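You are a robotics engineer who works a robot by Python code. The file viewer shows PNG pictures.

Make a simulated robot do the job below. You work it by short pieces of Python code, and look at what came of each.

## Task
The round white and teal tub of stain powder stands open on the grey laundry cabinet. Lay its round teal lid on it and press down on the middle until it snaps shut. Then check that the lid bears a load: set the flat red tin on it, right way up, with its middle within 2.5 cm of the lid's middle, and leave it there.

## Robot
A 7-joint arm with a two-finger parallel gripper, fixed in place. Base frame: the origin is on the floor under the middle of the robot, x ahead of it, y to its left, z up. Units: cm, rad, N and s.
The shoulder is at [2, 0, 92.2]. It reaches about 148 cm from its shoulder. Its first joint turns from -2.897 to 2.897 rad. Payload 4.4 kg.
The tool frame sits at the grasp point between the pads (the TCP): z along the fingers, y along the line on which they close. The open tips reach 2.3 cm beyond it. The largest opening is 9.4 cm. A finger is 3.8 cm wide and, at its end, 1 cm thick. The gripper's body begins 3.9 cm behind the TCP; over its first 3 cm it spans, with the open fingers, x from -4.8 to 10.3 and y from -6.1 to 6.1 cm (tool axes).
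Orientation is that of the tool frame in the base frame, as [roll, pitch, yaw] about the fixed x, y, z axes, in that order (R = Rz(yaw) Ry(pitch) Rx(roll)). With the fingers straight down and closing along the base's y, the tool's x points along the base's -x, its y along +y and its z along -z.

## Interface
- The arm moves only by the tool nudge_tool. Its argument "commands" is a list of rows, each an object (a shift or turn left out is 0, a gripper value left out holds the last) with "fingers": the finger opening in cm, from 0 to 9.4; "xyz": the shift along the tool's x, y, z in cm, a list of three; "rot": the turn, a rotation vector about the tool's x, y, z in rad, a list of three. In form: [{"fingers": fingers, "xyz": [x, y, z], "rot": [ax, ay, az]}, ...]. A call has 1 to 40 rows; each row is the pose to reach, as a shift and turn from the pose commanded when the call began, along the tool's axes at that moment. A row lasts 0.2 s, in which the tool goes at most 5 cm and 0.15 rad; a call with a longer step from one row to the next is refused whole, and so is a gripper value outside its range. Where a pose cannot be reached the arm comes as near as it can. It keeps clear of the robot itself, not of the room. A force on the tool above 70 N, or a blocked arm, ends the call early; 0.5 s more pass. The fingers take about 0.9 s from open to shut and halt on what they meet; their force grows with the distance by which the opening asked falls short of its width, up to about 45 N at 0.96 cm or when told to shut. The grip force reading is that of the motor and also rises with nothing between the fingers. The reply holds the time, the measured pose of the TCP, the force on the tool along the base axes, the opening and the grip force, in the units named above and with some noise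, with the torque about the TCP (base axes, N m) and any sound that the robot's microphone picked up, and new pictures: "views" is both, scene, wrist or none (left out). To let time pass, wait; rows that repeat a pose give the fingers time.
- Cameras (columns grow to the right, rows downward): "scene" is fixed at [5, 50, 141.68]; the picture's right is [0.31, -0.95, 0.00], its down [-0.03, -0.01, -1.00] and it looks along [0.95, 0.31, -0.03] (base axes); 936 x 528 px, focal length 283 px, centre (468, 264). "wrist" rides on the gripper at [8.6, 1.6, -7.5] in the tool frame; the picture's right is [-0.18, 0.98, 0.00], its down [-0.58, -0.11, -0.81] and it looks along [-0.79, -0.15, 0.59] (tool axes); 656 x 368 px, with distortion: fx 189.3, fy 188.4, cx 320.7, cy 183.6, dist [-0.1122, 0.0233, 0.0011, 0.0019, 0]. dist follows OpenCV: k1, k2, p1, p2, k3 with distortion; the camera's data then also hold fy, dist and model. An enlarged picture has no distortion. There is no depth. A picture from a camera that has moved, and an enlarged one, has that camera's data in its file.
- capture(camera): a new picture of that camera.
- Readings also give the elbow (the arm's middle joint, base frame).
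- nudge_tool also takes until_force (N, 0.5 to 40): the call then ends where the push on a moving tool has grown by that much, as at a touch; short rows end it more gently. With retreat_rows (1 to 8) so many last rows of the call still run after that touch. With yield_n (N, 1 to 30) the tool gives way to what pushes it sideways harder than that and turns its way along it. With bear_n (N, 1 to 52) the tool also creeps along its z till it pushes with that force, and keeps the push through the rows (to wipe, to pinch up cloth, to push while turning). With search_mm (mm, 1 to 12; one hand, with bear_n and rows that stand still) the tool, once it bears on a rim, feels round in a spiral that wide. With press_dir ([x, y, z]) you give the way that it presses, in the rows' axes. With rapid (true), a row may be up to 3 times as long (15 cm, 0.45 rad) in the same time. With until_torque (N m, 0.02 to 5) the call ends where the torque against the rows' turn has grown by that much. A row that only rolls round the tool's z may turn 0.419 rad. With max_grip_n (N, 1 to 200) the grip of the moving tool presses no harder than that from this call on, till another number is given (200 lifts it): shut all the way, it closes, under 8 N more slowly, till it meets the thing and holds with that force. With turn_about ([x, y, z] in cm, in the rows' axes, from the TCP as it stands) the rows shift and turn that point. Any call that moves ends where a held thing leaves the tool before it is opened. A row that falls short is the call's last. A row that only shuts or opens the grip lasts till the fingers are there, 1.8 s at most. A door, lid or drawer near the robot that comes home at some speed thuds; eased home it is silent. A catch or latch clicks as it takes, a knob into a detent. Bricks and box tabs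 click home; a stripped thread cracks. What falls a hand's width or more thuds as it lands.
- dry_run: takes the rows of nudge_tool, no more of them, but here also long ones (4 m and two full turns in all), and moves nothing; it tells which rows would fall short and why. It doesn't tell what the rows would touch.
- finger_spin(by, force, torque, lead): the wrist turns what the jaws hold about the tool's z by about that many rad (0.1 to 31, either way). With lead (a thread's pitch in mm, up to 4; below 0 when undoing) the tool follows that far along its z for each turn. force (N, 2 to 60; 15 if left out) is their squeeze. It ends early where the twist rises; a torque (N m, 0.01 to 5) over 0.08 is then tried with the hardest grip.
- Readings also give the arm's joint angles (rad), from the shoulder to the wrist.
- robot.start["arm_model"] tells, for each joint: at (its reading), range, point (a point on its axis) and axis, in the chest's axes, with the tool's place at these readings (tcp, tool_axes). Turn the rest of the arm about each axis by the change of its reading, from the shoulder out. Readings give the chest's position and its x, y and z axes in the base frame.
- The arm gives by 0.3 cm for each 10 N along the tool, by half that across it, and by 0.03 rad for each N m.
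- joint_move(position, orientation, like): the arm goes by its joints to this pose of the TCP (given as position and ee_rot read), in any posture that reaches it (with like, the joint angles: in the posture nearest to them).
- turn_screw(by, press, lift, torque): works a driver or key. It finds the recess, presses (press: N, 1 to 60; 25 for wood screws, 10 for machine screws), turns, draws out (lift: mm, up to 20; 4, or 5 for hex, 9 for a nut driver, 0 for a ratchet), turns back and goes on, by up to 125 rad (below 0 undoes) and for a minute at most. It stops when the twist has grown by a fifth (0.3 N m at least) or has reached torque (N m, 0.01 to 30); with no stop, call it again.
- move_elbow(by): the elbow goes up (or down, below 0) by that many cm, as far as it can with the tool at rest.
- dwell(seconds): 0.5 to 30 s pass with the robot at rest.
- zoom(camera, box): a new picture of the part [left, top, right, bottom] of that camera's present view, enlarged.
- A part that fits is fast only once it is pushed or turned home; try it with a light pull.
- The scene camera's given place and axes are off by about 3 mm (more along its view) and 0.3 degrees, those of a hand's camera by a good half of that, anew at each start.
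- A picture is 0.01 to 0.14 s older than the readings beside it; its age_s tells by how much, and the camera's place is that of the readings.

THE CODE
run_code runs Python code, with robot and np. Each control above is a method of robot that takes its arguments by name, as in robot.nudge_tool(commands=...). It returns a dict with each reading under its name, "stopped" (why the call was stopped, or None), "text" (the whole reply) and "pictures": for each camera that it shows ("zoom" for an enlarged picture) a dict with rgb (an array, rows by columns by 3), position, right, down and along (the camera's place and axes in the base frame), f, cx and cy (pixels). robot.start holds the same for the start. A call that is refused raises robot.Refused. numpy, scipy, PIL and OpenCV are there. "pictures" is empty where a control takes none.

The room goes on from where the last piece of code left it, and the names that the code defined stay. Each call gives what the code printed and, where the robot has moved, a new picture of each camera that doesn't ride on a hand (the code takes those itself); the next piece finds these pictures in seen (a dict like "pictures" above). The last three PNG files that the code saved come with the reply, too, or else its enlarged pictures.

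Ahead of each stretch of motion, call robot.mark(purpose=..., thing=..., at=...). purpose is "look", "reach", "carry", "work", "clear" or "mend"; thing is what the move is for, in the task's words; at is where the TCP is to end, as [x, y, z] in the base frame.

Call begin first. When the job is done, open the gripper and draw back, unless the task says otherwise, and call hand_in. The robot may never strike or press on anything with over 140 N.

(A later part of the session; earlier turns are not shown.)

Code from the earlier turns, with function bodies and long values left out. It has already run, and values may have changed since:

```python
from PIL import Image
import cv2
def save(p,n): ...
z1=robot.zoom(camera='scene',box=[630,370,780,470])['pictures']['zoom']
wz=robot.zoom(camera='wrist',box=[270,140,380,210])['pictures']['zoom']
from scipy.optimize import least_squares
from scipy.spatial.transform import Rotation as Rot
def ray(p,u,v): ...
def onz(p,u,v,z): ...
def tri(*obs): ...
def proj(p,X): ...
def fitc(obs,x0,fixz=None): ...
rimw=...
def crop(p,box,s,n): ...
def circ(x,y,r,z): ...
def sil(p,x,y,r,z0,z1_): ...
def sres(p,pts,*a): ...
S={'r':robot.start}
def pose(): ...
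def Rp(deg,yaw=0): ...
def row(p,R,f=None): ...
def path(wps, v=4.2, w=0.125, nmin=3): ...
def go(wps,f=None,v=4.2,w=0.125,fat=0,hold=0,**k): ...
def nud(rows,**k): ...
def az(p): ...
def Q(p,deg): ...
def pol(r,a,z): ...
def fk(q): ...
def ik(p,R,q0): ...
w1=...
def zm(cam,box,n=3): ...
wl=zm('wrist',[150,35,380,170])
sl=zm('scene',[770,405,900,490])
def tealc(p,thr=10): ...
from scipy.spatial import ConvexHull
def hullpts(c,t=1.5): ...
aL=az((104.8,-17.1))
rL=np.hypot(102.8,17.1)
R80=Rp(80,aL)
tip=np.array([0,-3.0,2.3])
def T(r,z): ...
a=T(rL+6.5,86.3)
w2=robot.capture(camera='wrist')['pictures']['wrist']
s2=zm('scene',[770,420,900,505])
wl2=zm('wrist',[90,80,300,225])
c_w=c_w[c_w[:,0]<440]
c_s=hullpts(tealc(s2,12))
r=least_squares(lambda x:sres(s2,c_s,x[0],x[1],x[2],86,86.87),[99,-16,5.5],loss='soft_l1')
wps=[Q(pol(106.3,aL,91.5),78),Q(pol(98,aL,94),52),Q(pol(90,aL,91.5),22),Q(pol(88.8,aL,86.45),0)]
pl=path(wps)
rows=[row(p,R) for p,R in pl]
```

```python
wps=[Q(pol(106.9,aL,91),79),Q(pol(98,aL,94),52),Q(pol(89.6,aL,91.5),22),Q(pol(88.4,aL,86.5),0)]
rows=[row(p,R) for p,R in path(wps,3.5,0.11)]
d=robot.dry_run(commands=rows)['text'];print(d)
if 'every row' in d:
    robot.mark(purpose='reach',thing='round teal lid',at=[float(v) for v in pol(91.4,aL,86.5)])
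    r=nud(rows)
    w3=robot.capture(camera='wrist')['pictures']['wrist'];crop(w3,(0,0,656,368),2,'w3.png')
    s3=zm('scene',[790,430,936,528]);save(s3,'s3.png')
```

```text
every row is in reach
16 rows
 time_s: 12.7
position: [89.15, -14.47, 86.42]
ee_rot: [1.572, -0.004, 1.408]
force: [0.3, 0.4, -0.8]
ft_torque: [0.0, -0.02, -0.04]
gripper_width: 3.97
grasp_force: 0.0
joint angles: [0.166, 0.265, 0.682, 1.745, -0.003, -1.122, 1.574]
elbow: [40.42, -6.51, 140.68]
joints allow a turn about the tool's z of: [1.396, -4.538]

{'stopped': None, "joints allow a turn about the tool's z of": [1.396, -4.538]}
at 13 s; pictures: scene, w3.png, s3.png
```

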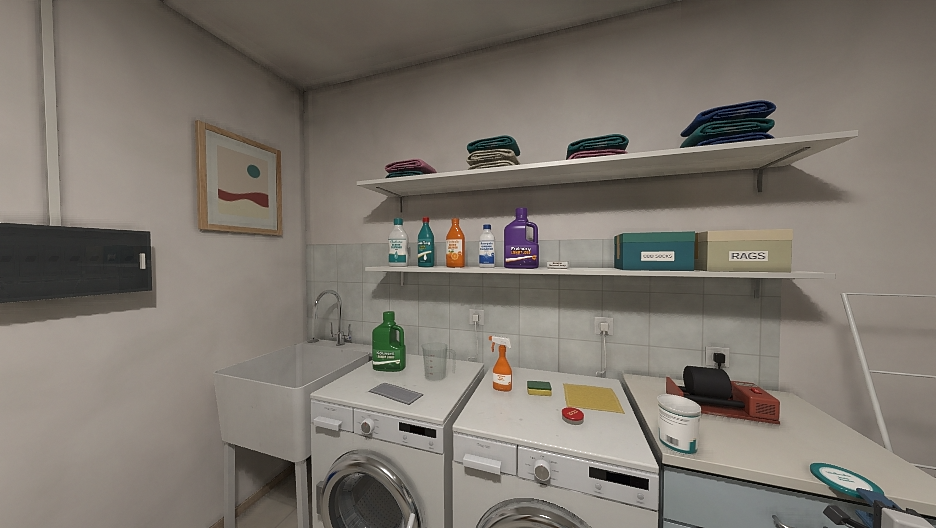

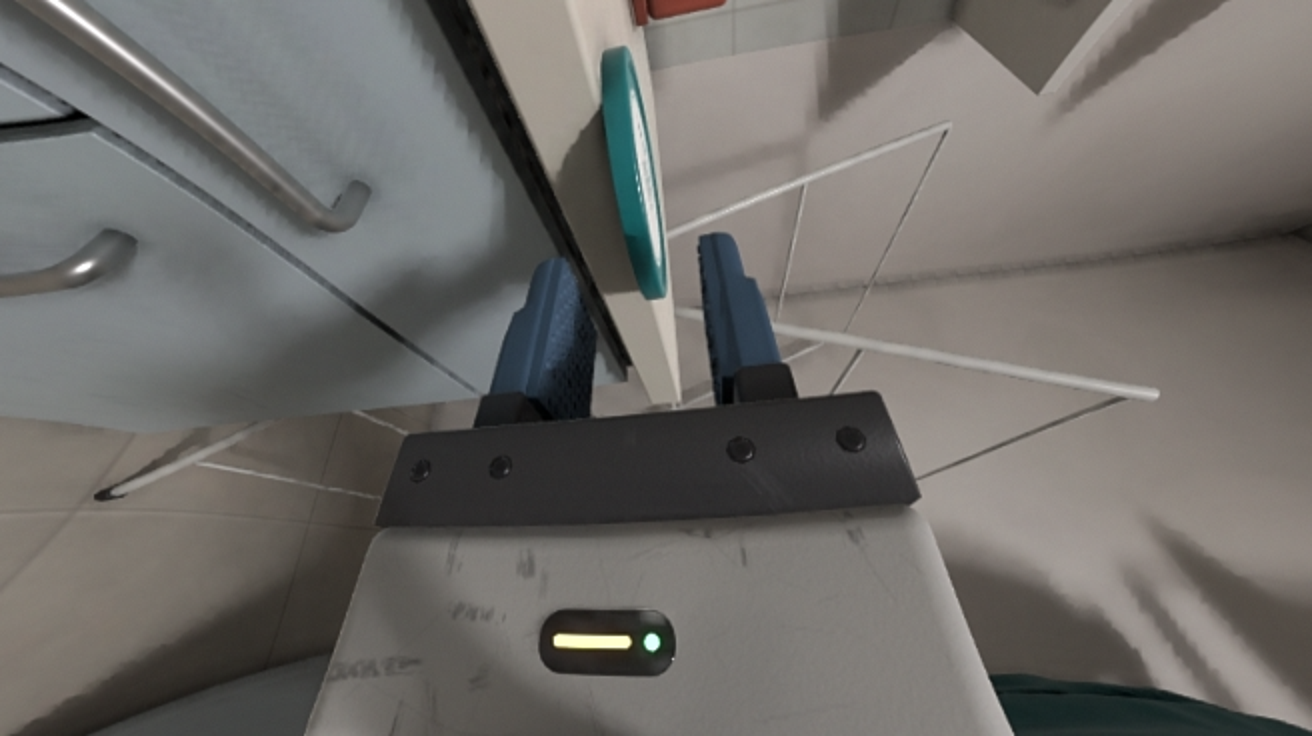

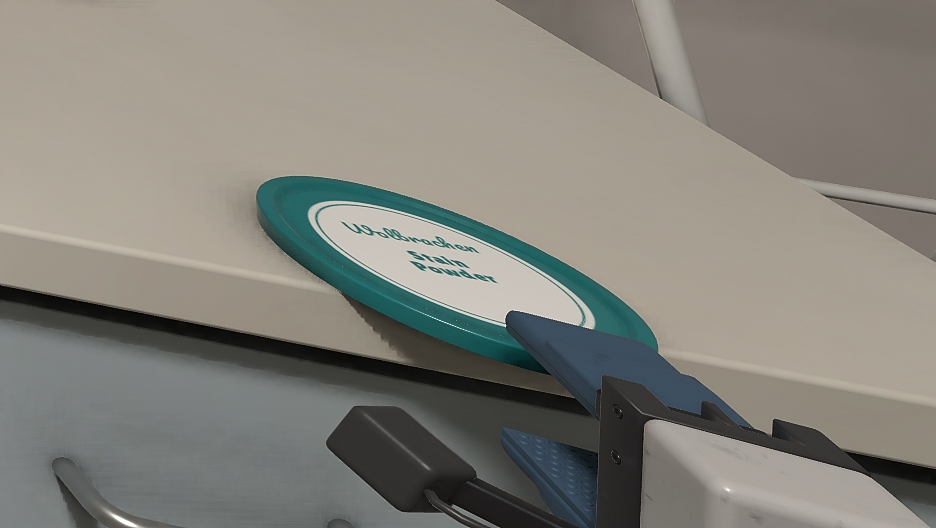

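```python
wl3=zm('wrist',[250,10,390,170]);save(wl3,'wl3.png')
c3=hullpts(tealc(wl3,15))
r=least_squares(lambda x:sres(wl3,c3,x[0],x[1],5.45,x[2],x[3]),[98.6,-16,86,86.9],loss='soft_l1');print(r.x,r.fun.std())
p0,R0=pose();print('in tool',R0.inv().apply(np.r_[r.x[:2],r.x[2:].mean()]-p0))
def overlay(p,sets,n,s=2):
    im=cv2.resize(np.asarray(p['rgb']).astype(np.uint8),None,fx=s,fy=s,interpolation=cv2.INTER_CUBIC)
    for X in sets:
        for u,v in proj(p,X): cv2.circle(im,(int(round((u+.5)*s-.5)),int(round((v+.5)*s-.5))),1,(255,0,0),-1)
    Image.fromarray(im).save(n)
def fingers():
    p0,R0=pose();g=S['r']['gripper_width']/2;o=[]
    for sg in (1,-1):
        for t in np.linspace(0,1,15):
            o+=[[-1.9+3.8*t,sg*g,2.3],[1.9,sg*g,2.3-4*t],[1.9,sg*(g+t),2.3],[1.9,sg*(g+1),2.3-1.7*t]]
    return p0+R0.apply(o)
overlay(wl3,[fingers(),circ(r.x[0],r.x[1],5.45,r.x[3])],'o1.png');overlay(s3,[fingers()],'o2.png',1)
```

```text
[ 98.87  -16.118  85.963  86.828] 0.6188152657671454
in tool [-0.051 -0.012  9.858]
at 13 s; pictures: wl3.png, o1.png, o2.png
```

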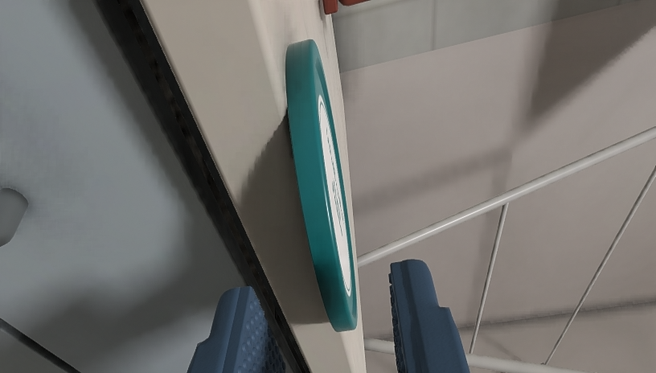

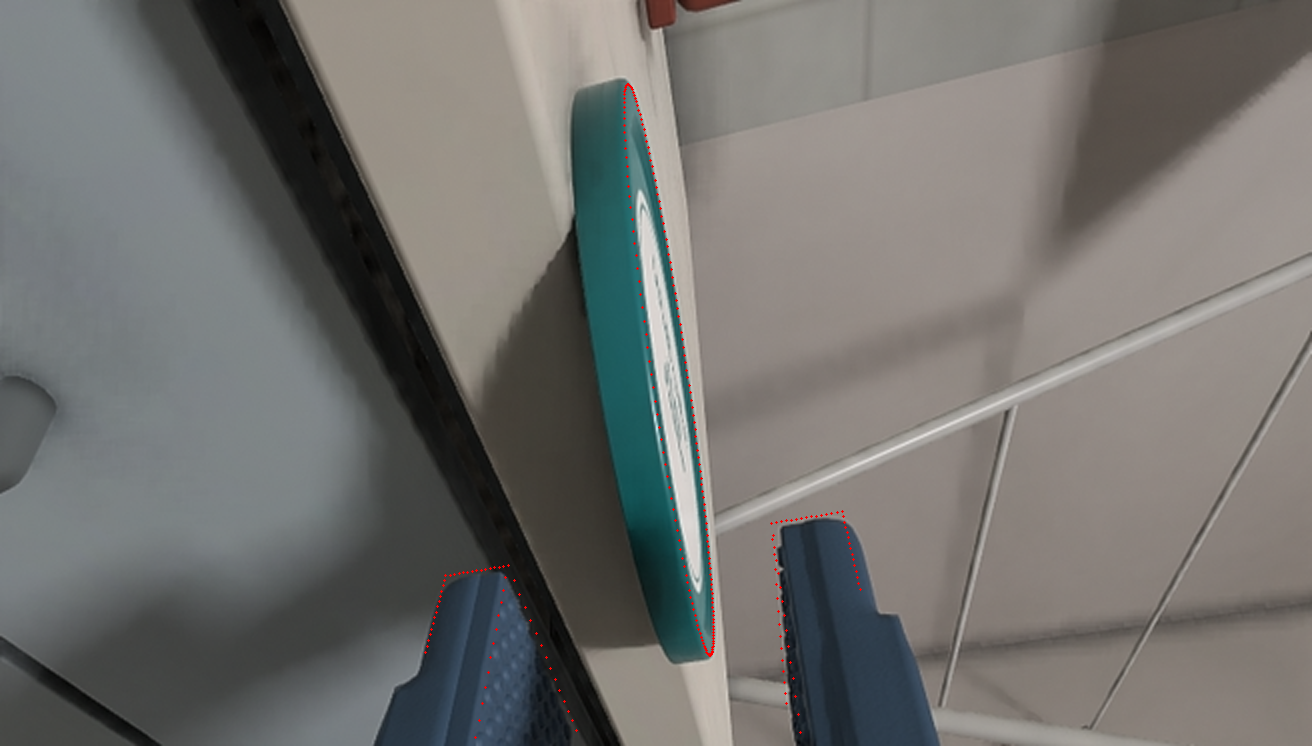

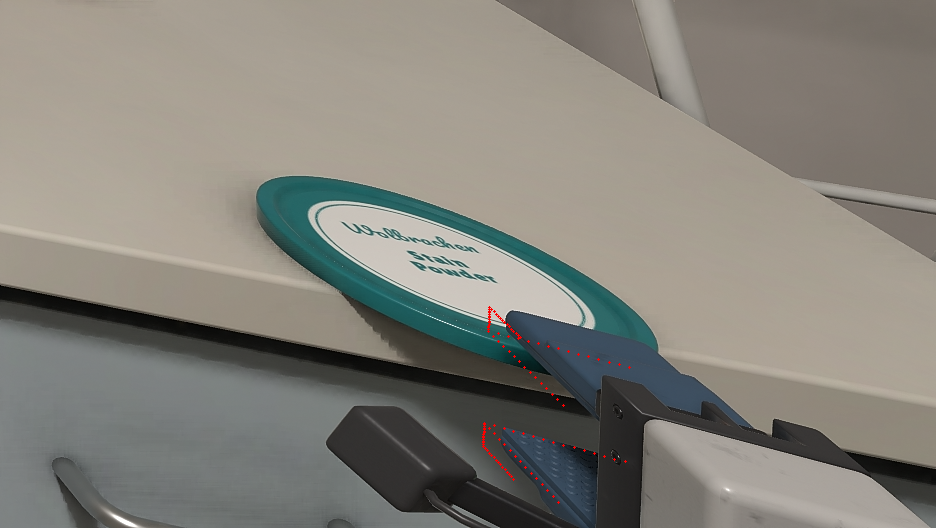

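```python
p0,R0=pose()
t=(p0+R0.apply([-0.03,0,3.4]),Rp(0,az(p0)))
robot.mark(purpose='reach',thing='round teal lid',at=[float(v) for v in t[0]])
pl=path([t],1.2)
rows=[row(p,R,f) for (p,R),f in zip(pl,np.linspace(3.6,2.4,len(pl)))]+[row(*t,0.0)]
r=nud(rows,max_grip_n=18)
wl4=zm('wrist',[250,10,390,200]);crop(wl4,(150,0,500,373),3,'wl4.png')
s4=zm('scene',[790,430,936,528]);save(s4,'s4.png')
def lidpts(c,Rl,r=5.45,h=0.87):
    # Rl: lid frame (z = lid's up); c: centre of its mid plane
    return c+Rl.apply(np.r_[circ(0,0,r,-h/2),circ(0,0,r,h/2)])
def lres(p,pts,c,Rl):
    E=ConvexHull(proj(p,lidpts(c,Rl))).equations; return (pts@E[:,:2].T+E[:,2]).max(1)
```

```text
6 rows
 time_s: 15.1
position: [92.47, -15.14, 86.49]
ee_rot: [1.567, 0.003, 1.409]
force: [-0.4, 0.1, 1.2]
ft_torque: [0.06, -0.08, -0.02]
gripper_width: 0.86
grasp_force: 27.4
joint angles: [0.166, 0.305, 0.667, 1.688, -0.003, -1.094, 1.569]
elbow: [42.38, -6.72, 139.4]
joints allow a turn about the tool's z of: [1.396, -4.538]

{'stopped': None, "joints allow a turn about the tool's z of": [1.396, -4.538]}
at 15 s; pictures: scene, wl4.png, s4.png
```

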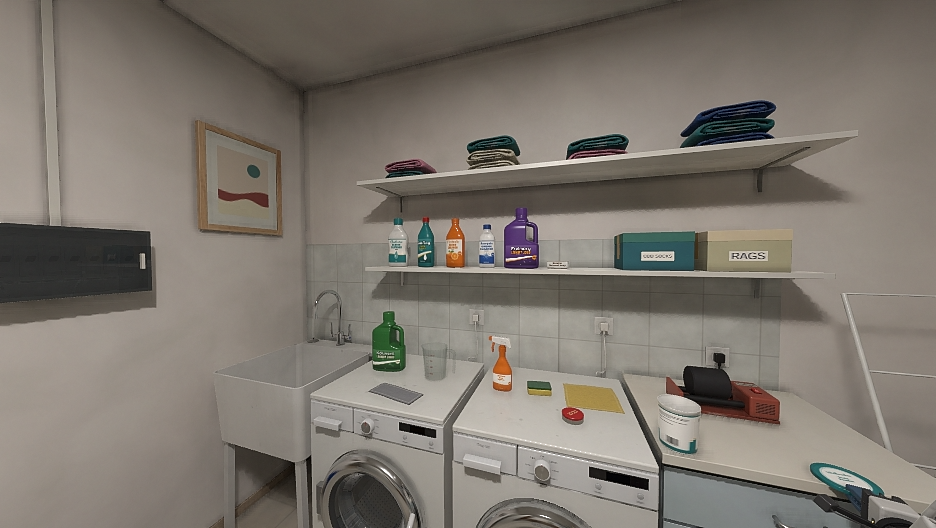

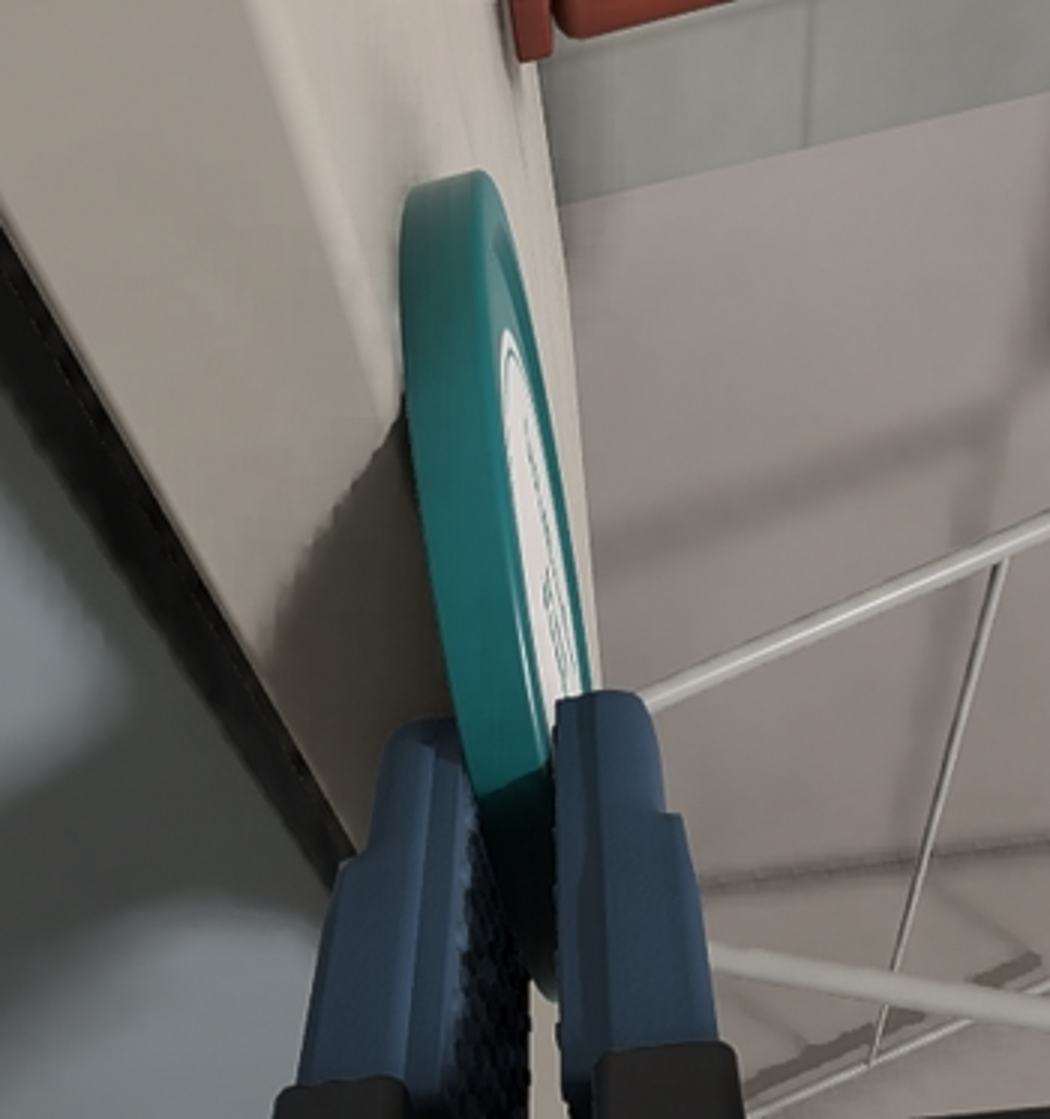

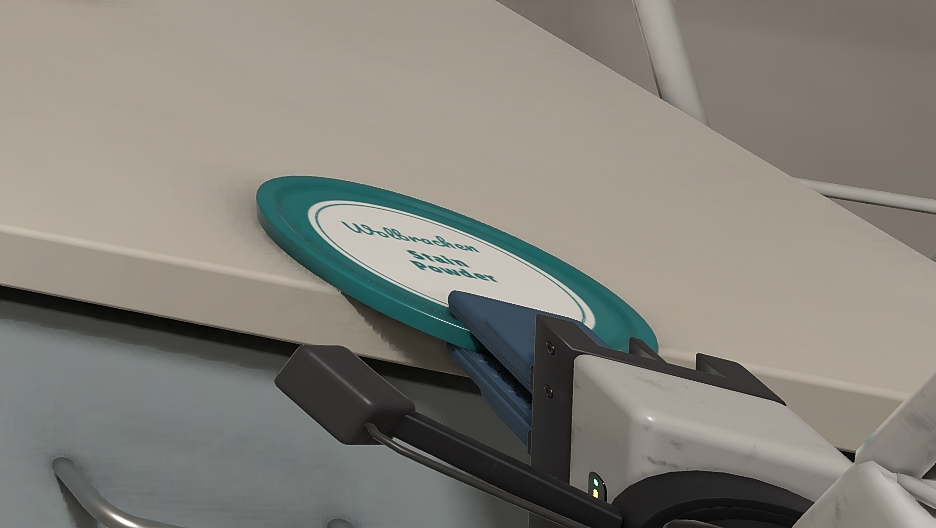

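```python
p0,R0=pose();a0=az(p0);aT=az((101.95,17.5));rT=np.hypot(99.95,17.5)
wps=[Q(pol(91.9,a0,91),0),Q(pol(93,-3.5,101.3),2),Q(pol(94.2,3,103.5),5),Q(pol(rT-6.3,aT,102.8),8)]
rows=[row(p,R) for p,R in path(wps,3.0,0.1)]
d=robot.dry_run(commands=rows)['text'];print(d)
if 'every row' in d:
    robot.mark(purpose='carry',thing='round teal lid',at=[float(v) for v in pol(rT-6.3,aT,100.5)])
    r=nud(rows)
    w5=robot.capture(camera='wrist')['pictures']['wrist'];crop(w5,(0,0,656,368),2,'w5.png')
    wl5=zm('wrist',[200,10,390,200]);crop(wl5,(100,0,500,373),3,'wl5.png')
    s5=zm('scene',[640,370,750,460]);save(s5,'s5.png')
```

```text
every row is in reach
16 rows
 time_s: 18.7
position: [95.87, 16.27, 102.87]
ee_rot: [1.711, -0.001, 1.74]
force: [-0.4, -0.5, -0.4]
ft_torque: [-0.03, 0.0, 0.0]
gripper_width: 0.85
grasp_force: 26.9
joint angles: [-0.173, 0.173, 0.545, 1.676, 0.002, -0.684, 1.571]
elbow: [33.42, 5.59, 147.97]
joints allow a turn about the tool's z of: [1.396, -4.538]

{'stopped': None, "joints allow a turn about the tool's z of": [1.396, -4.538]}
at 19 s; pictures: scene, w5.png, wl5.png, s5.png
```

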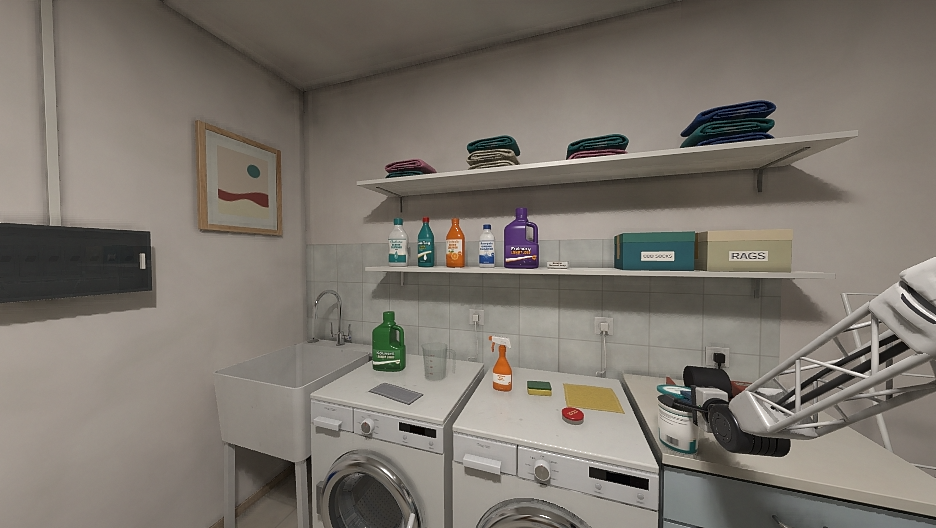

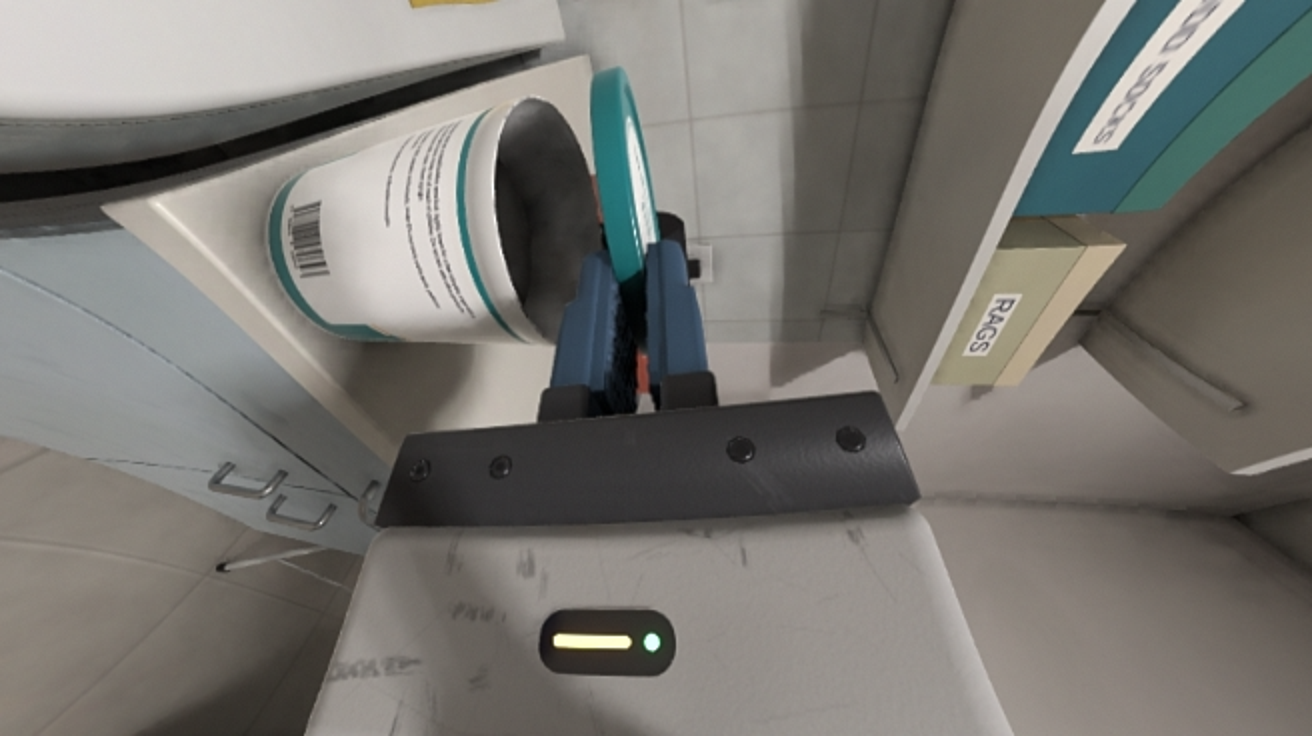

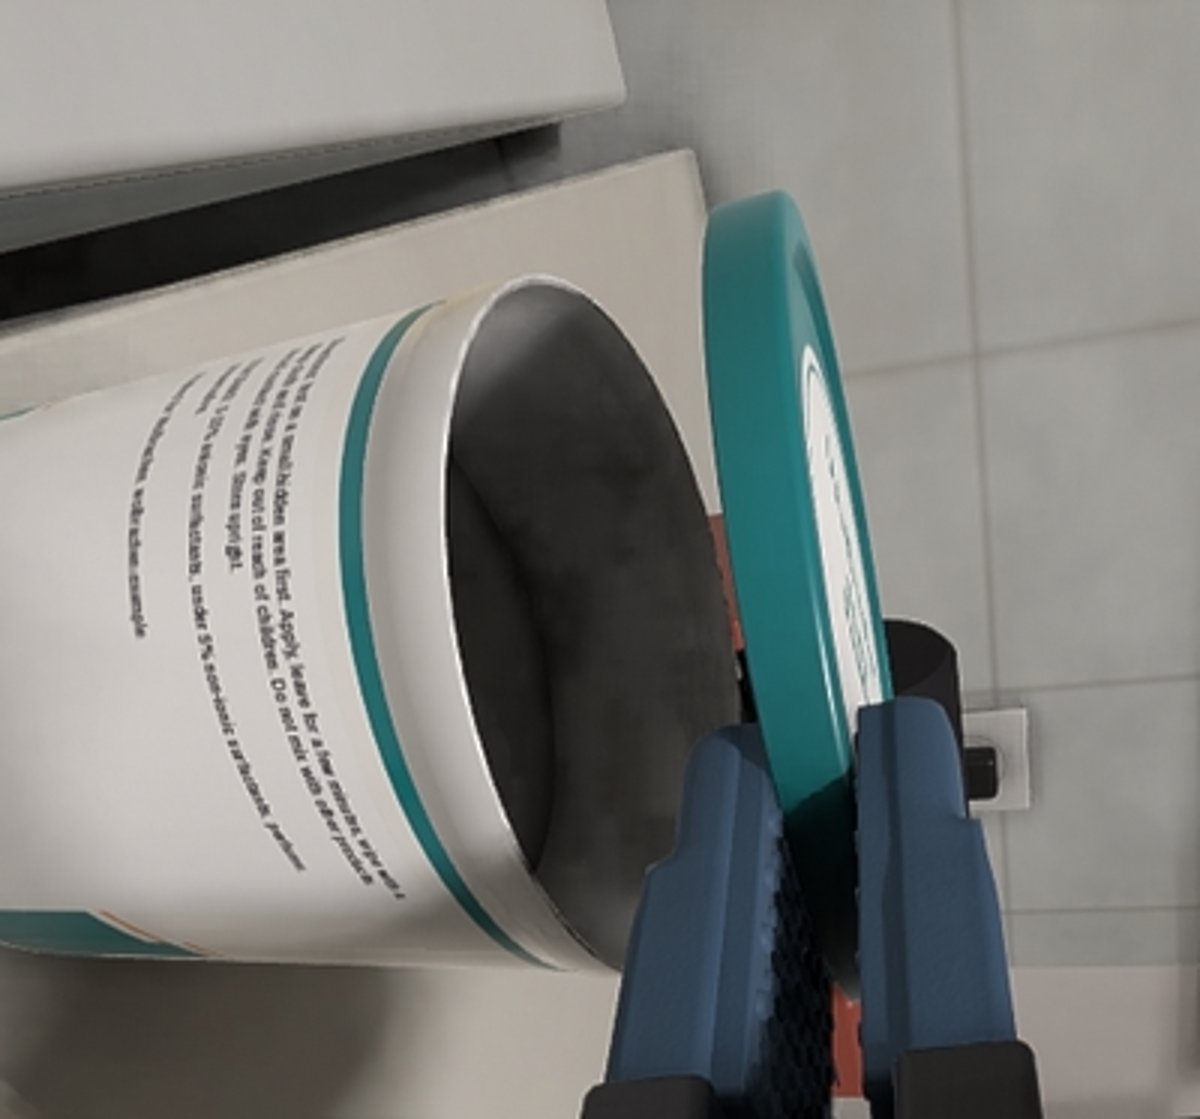

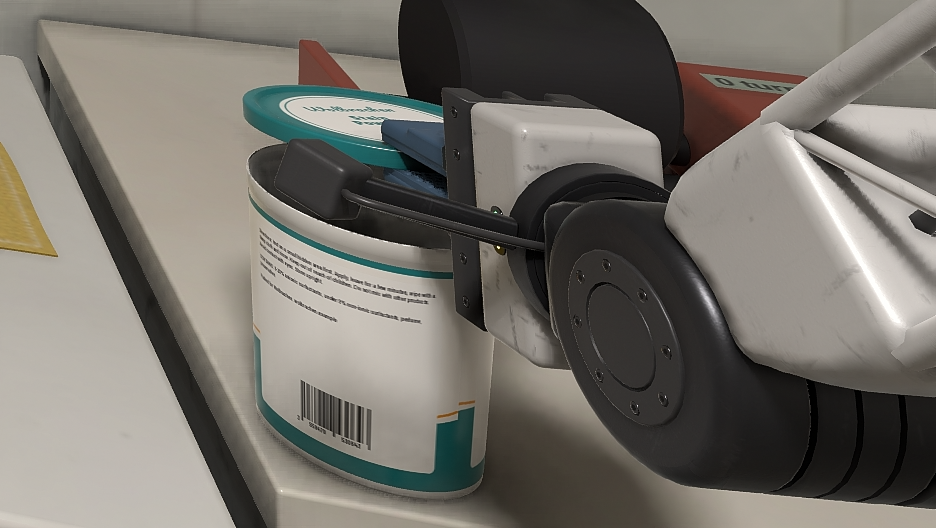

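```python
from scipy.ndimage import map_coordinates, gaussian_filter
rim5=np.array([(535,274),(495,290),(468,330),(451,385),(444,460),(443,530),(449,620),(468,720),(495,805),(530,875),(575,937),(618,970),(570,285),(610,325),(650,385),(685,460),(712,540),(730,620),(740,700)],float)
rim5=(rim5+.5)/3-.5+[100,0]
def cres(p,pts,x,y,r,z):
    E=ConvexHull(proj(p,circ(x,y,r,z))).equations; return (pts@E[:,:2].T+E[:,2]).max(1)
rims=np.array([(62,155),(85,112),(150,83),(250,72),(400,83),(550,113),(700,162),(830,222),(930,288),(980,340),(991,380),(965,430),(900,455),(800,462),(650,447),(500,415),(350,372),(220,312),(120,245),(75,195)],float)
rims=(rims+.5)/4-.5+[200,110]
for z in (98.2,98.4,98.6,98.8):
    a=least_squares(lambda x:cres(wl5,rim5,*x,z),[102,17.5,5.1]);b=least_squares(lambda x:cres(z1,rims,*x,z),[102,17.5,5.1]);c=least_squares(lambda x:cres(wz,np.array(rimw,float),*x,z),[102,17.5,5.1])
    print(z,a.x,round(a.fun.std(),2),b.x,round(b.fun.std(),2),c.x,round(c.fun.std(),2))
a=wl5['rgb'].copy();a[:,:325]=0;a[265:]=0
c5=hullpts(tealc({'rgb':a},15));c5=c5[(c5[:,1]<230)|((c5[:,0]<362)&(c5[:,1]<260))]
p0,R0=pose();RL=Rot.from_matrix(np.c_[[1,0,0],[0,0,-1],[0,1,0]])
def lidpose(x,p0,R0):
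    Rt=Rot.from_rotvec([x[3],0,0]);return p0+R0.apply(x[:3]),R0*Rt*RL
f=least_squares(lambda x:np.r_[lres(wl5,c5,*lidpose(x,p0,R0)),30*x[0]],[0,0,6.45,0],loss='soft_l1');print(f.x,f.fun.std(),lidpose(f.x,p0,R0)[0])
overlay(wl5,[lidpts(*lidpose(f.x,p0,R0)),fingers()],'o1.png')
cs5=tealc({'rgb':s5['rgb']*((np.arange(528)<170)[:,None,None])},12);cs5=hullpts(cs5);cs5=cs5[(cs5[:,0]<280)|((cs5[:,1]<110)&(cs5[:,0]<435))|((cs5[:,0]>360)&(cs5[:,0]<400)&(cs5[:,1]>155))]
cl,Rl=lidpose(f.x,p0,R0)
g=least_squares(lambda x:lres(s5,cs5,np.r_[x,cl[2]],Rl),cl[:2],loss='soft_l1');print('scene lid',g.x,g.fun.std())
```

```text
98.2 [102.546  17.38    5.241] 0.71 [102.861  16.913   5.232] 0.53 [102.665  17.456   5.194] 0.68
98.4 [102.127  17.553   5.097] 0.71 [102.411  17.066   5.208] 0.53 [102.363  17.51    5.161] 0.68
98.6 [101.708  17.726   4.952] 0.71 [101.96   17.218   5.184] 0.53 [102.062  17.564   5.128] 0.68
98.8 [101.29   17.9     4.808] 0.71 [101.51  17.37   5.16] 0.53 [101.761  17.617   5.094] 0.68
[ 0.059 -0.221  6.992  0.001] 0.5269824204523401 [102.654  17.49  101.674]
scene lid [102.603  16.872] 0.6962449805181654
at 19 s; pictures: o1.png
```

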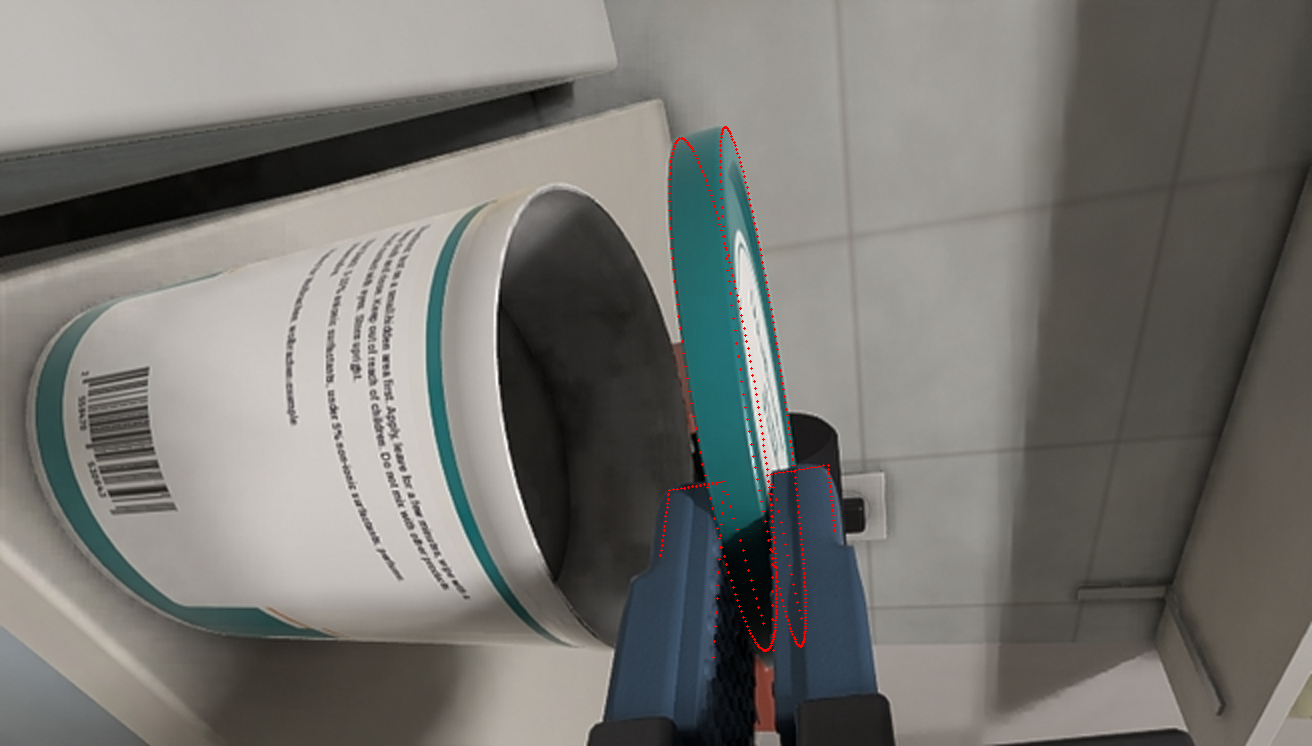

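```python
wl6=zm('wrist',[250,10,390,200])
A=np.clip((wl4['rgb']/255)**.6*255,0,255)[:,260:400];B=np.clip((wl6['rgb']/255)**.6*255,0,255)[:,260:400]
Image.fromarray(np.hstack([A,B,(A+B)/2]).astype(np.uint8)).resize((1260,1119),Image.BICUBIC).save('cmp.png')
c5b=np.r_[c5,np.tile([[385,329]],(40,1))]
def lidpts(c,Rl,r=5.45,h=0.89):
    return c+Rl.apply(np.r_[circ(0,0,r,-h/2),circ(0,0,r,h/2-0.12),circ(0,0,r-0.04,h/2-0.04),circ(0,0,r-0.12,h/2)])
f=least_squares(lambda x:lres(wl5,c5b,*lidpose(x,p0,R0)),[0,0,6.45,0],loss='soft_l1');print(f.x,f.fun.std(),lidpose(f.x,p0,R0)[0])
overlay(wl5,[lidpts(*lidpose(f.x,p0,R0))],'o1.png')
g=least_squares(lambda x:lres(wl3,c3,x,Rot.identity()),[98.8,-16.1,86.4],loss='soft_l1');print(g.x,g.fun.std())
```

```text
[ 0.137 -0.167  6.641  0.007] 0.44460469573999495 [102.306  17.51  101.776]
[ 98.895 -16.133  86.4  ] 0.65434774178515
at 19 s; pictures: cmp.png, o1.png
```

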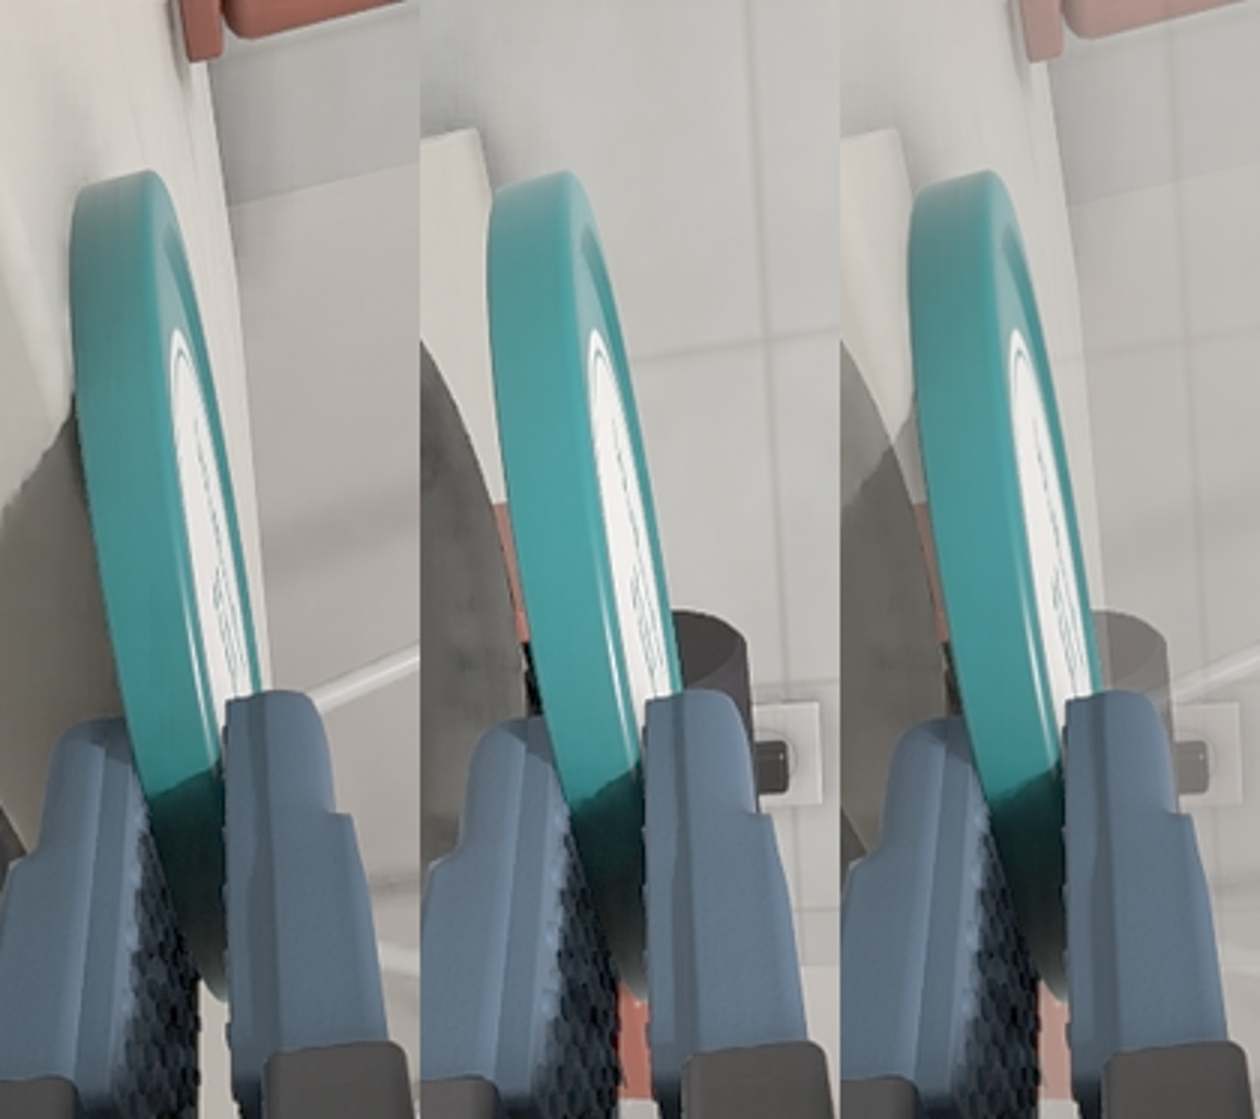

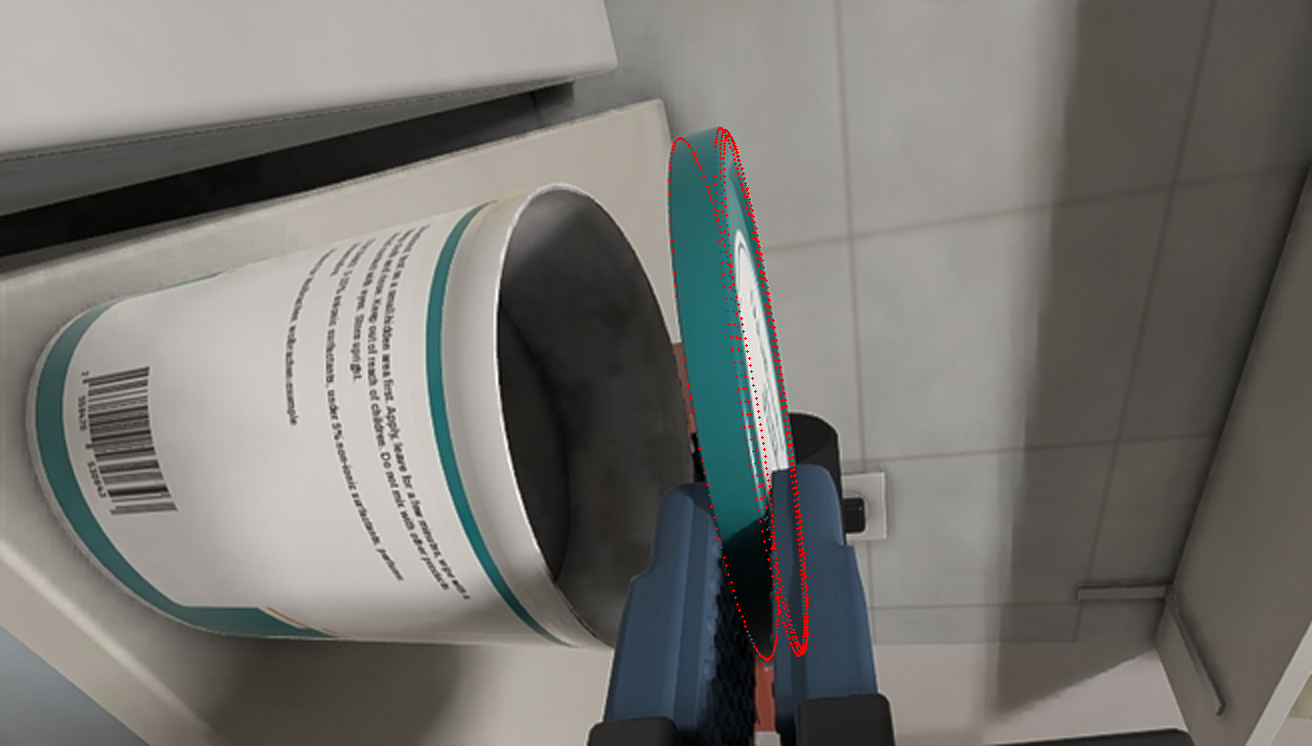

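```python
aT=az((102.33,17.47))-np.degrees(0.05/102)
wps=[Q(pol(96.15,aT,101.7),11.5),Q(pol(96.1,aT,100.95),12),Q(pol(95.75,aT,100.85),12)]
robot.mark(purpose='carry',thing='round teal lid',at=[float(v) for v in wps[-1][0]])
r=go(wps,v=0.45,w=0.03)
wl7=zm('wrist',[200,10,390,200]);crop(wl7,(100,0,500,373),3,'wl7.png')
s7=zm('scene',[640,370,750,460]);save(s7,'s7.png')
```

```text
8 rows
 time_s: 20.8
position: [96.35, 16.53, 100.82]
ee_rot: [1.78, -0.001, 1.744]
force: [-0.3, 0.5, 0.8]
ft_torque: [0.04, -0.04, 0.03]
gripper_width: 0.85
grasp_force: 26.9
joint angles: [-0.173, 0.194, 0.539, 1.667, 0.002, -0.621, 1.569]
elbow: [34.17, 5.41, 147.1]
joints allow a turn about the tool's z of: [1.396, -4.538]

{'stopped': None, "joints allow a turn about the tool's z of": [1.396, -4.538]}
at 21 s; pictures: scene, wl7.png, s7.png
```

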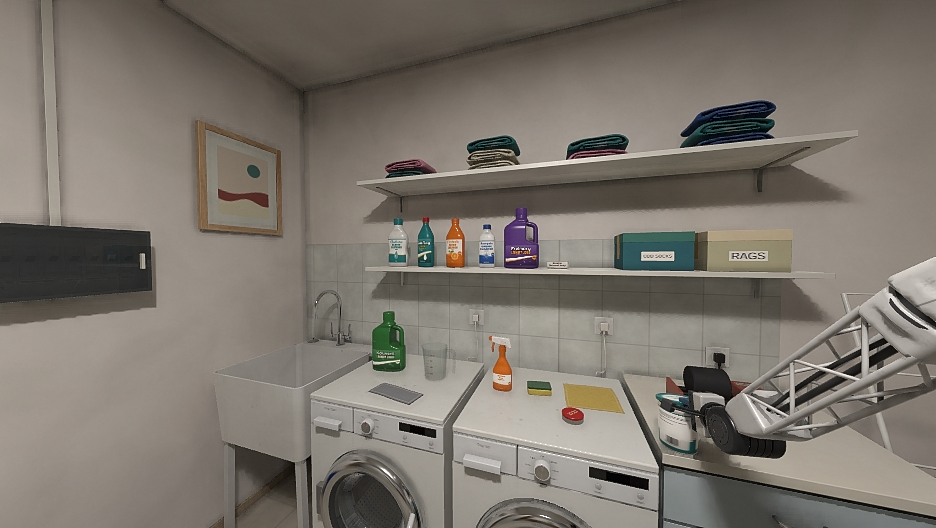

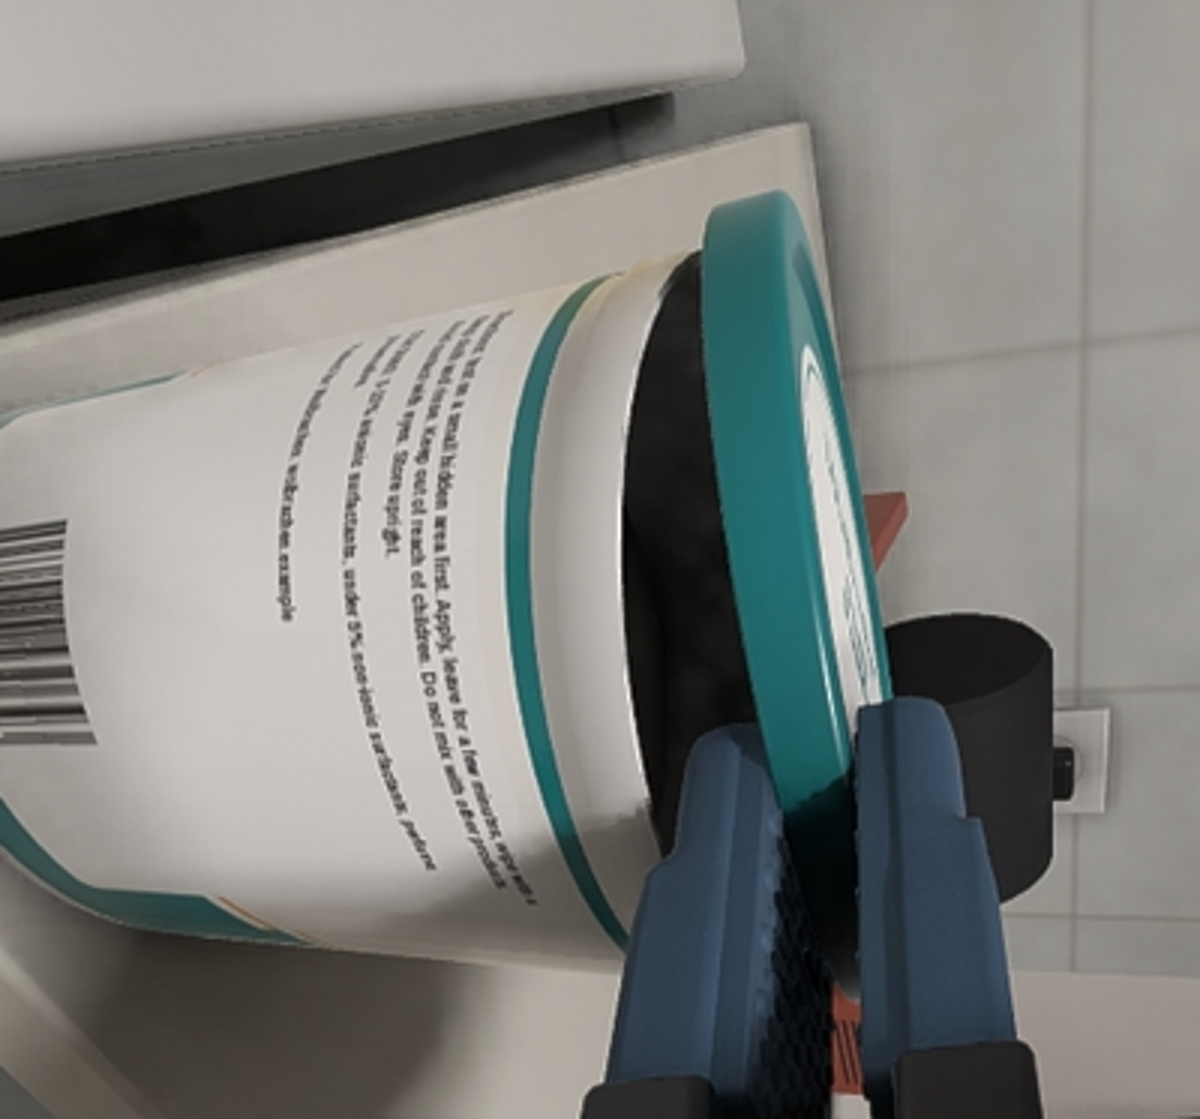

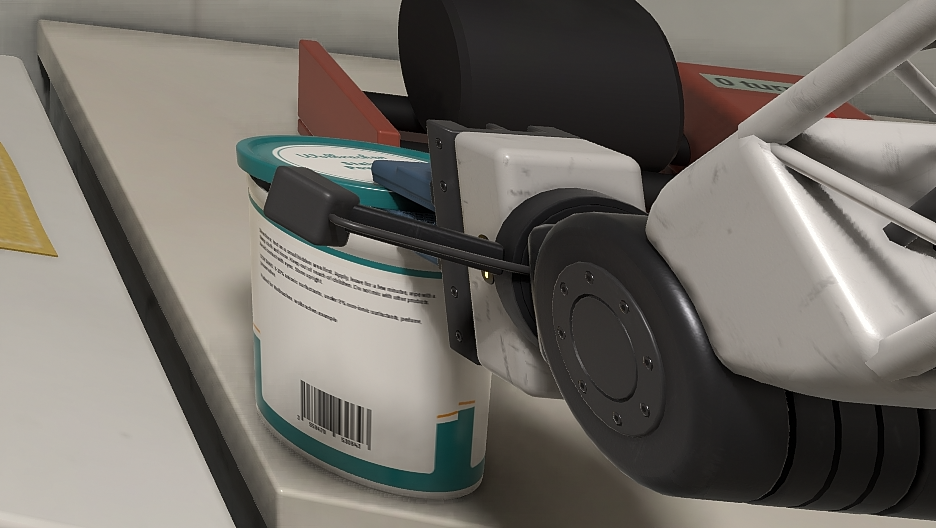

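```python
p0,R0=pose()
rim7=np.array([(697,250),(675,268),(655,305),(638,365),(627,440),(621,530),(622,620),(631,720),(645,795),(660,850)],float);rim7=(rim7+.5)/3-.5+[100,0]
for RT in (5.1,5.18):
    a=least_squares(lambda x:np.r_[cres(wl7,rim7,x[0],x[1],RT,x[2]),cres(wl5,rim5,x[0],x[1],RT,x[2])],[102.3,17.5,98.3]);print('tub wrist',RT,a.x,a.fun.std())
a=least_squares(lambda x:np.r_[cres(wl7,rim7,*x),cres(wl5,rim5,*x)],[102.3,17.5,5.1,98.3]);print('tub wrist free',a.x,a.fun.std())
cl,Rl=lidpose(f.x,p0,R0);print('lid wrist',cl)
cs7=tealc({'rgb':s7['rgb']*((np.arange(528)<186)[:,None,None])},12);cs7=hullpts(cs7);cs7=cs7[(cs7[:,0]<268)|((cs7[:,1]<156)&(cs7[:,0]<425))]
g=least_squares(lambda x:lres(s7,cs7,np.r_[x,cl[2]],Rl),cl[:2],loss='soft_l1');print('scene lid',g.x,g.fun.std())
b=least_squares(lambda x:cres(z1,rims,*x,98.3),[102,17.5,5.1]);print('scene tub',b.x)
overlay(wl7,[lidpts(cl,Rl)[:180],circ(102.33,17.47,5.17,98.3)],'o1.png')
overlay(s7,[lidpts(np.r_[g.x,cl[2]],Rl)[:180],circ(*b.x,98.3)],'o2.png',4);Image.open('o2.png').crop((850,450,2150,1150)).save('o2.png')
```

```text
tub wrist 5.1 [102.213  17.621  98.343] 1.7663870960829677
tub wrist 5.18 [102.426  17.524  98.251] 1.6675207979203652
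tub wrist free [103.089  17.222   5.433  97.969] 1.5111968971311267
lid wrist [102.691  17.78   99.277]
scene lid [102.699  17.124] 0.5717746582845475
scene tub [102.636  16.989   5.22 ]
at 21 s; pictures: o1.png, o2.png
```

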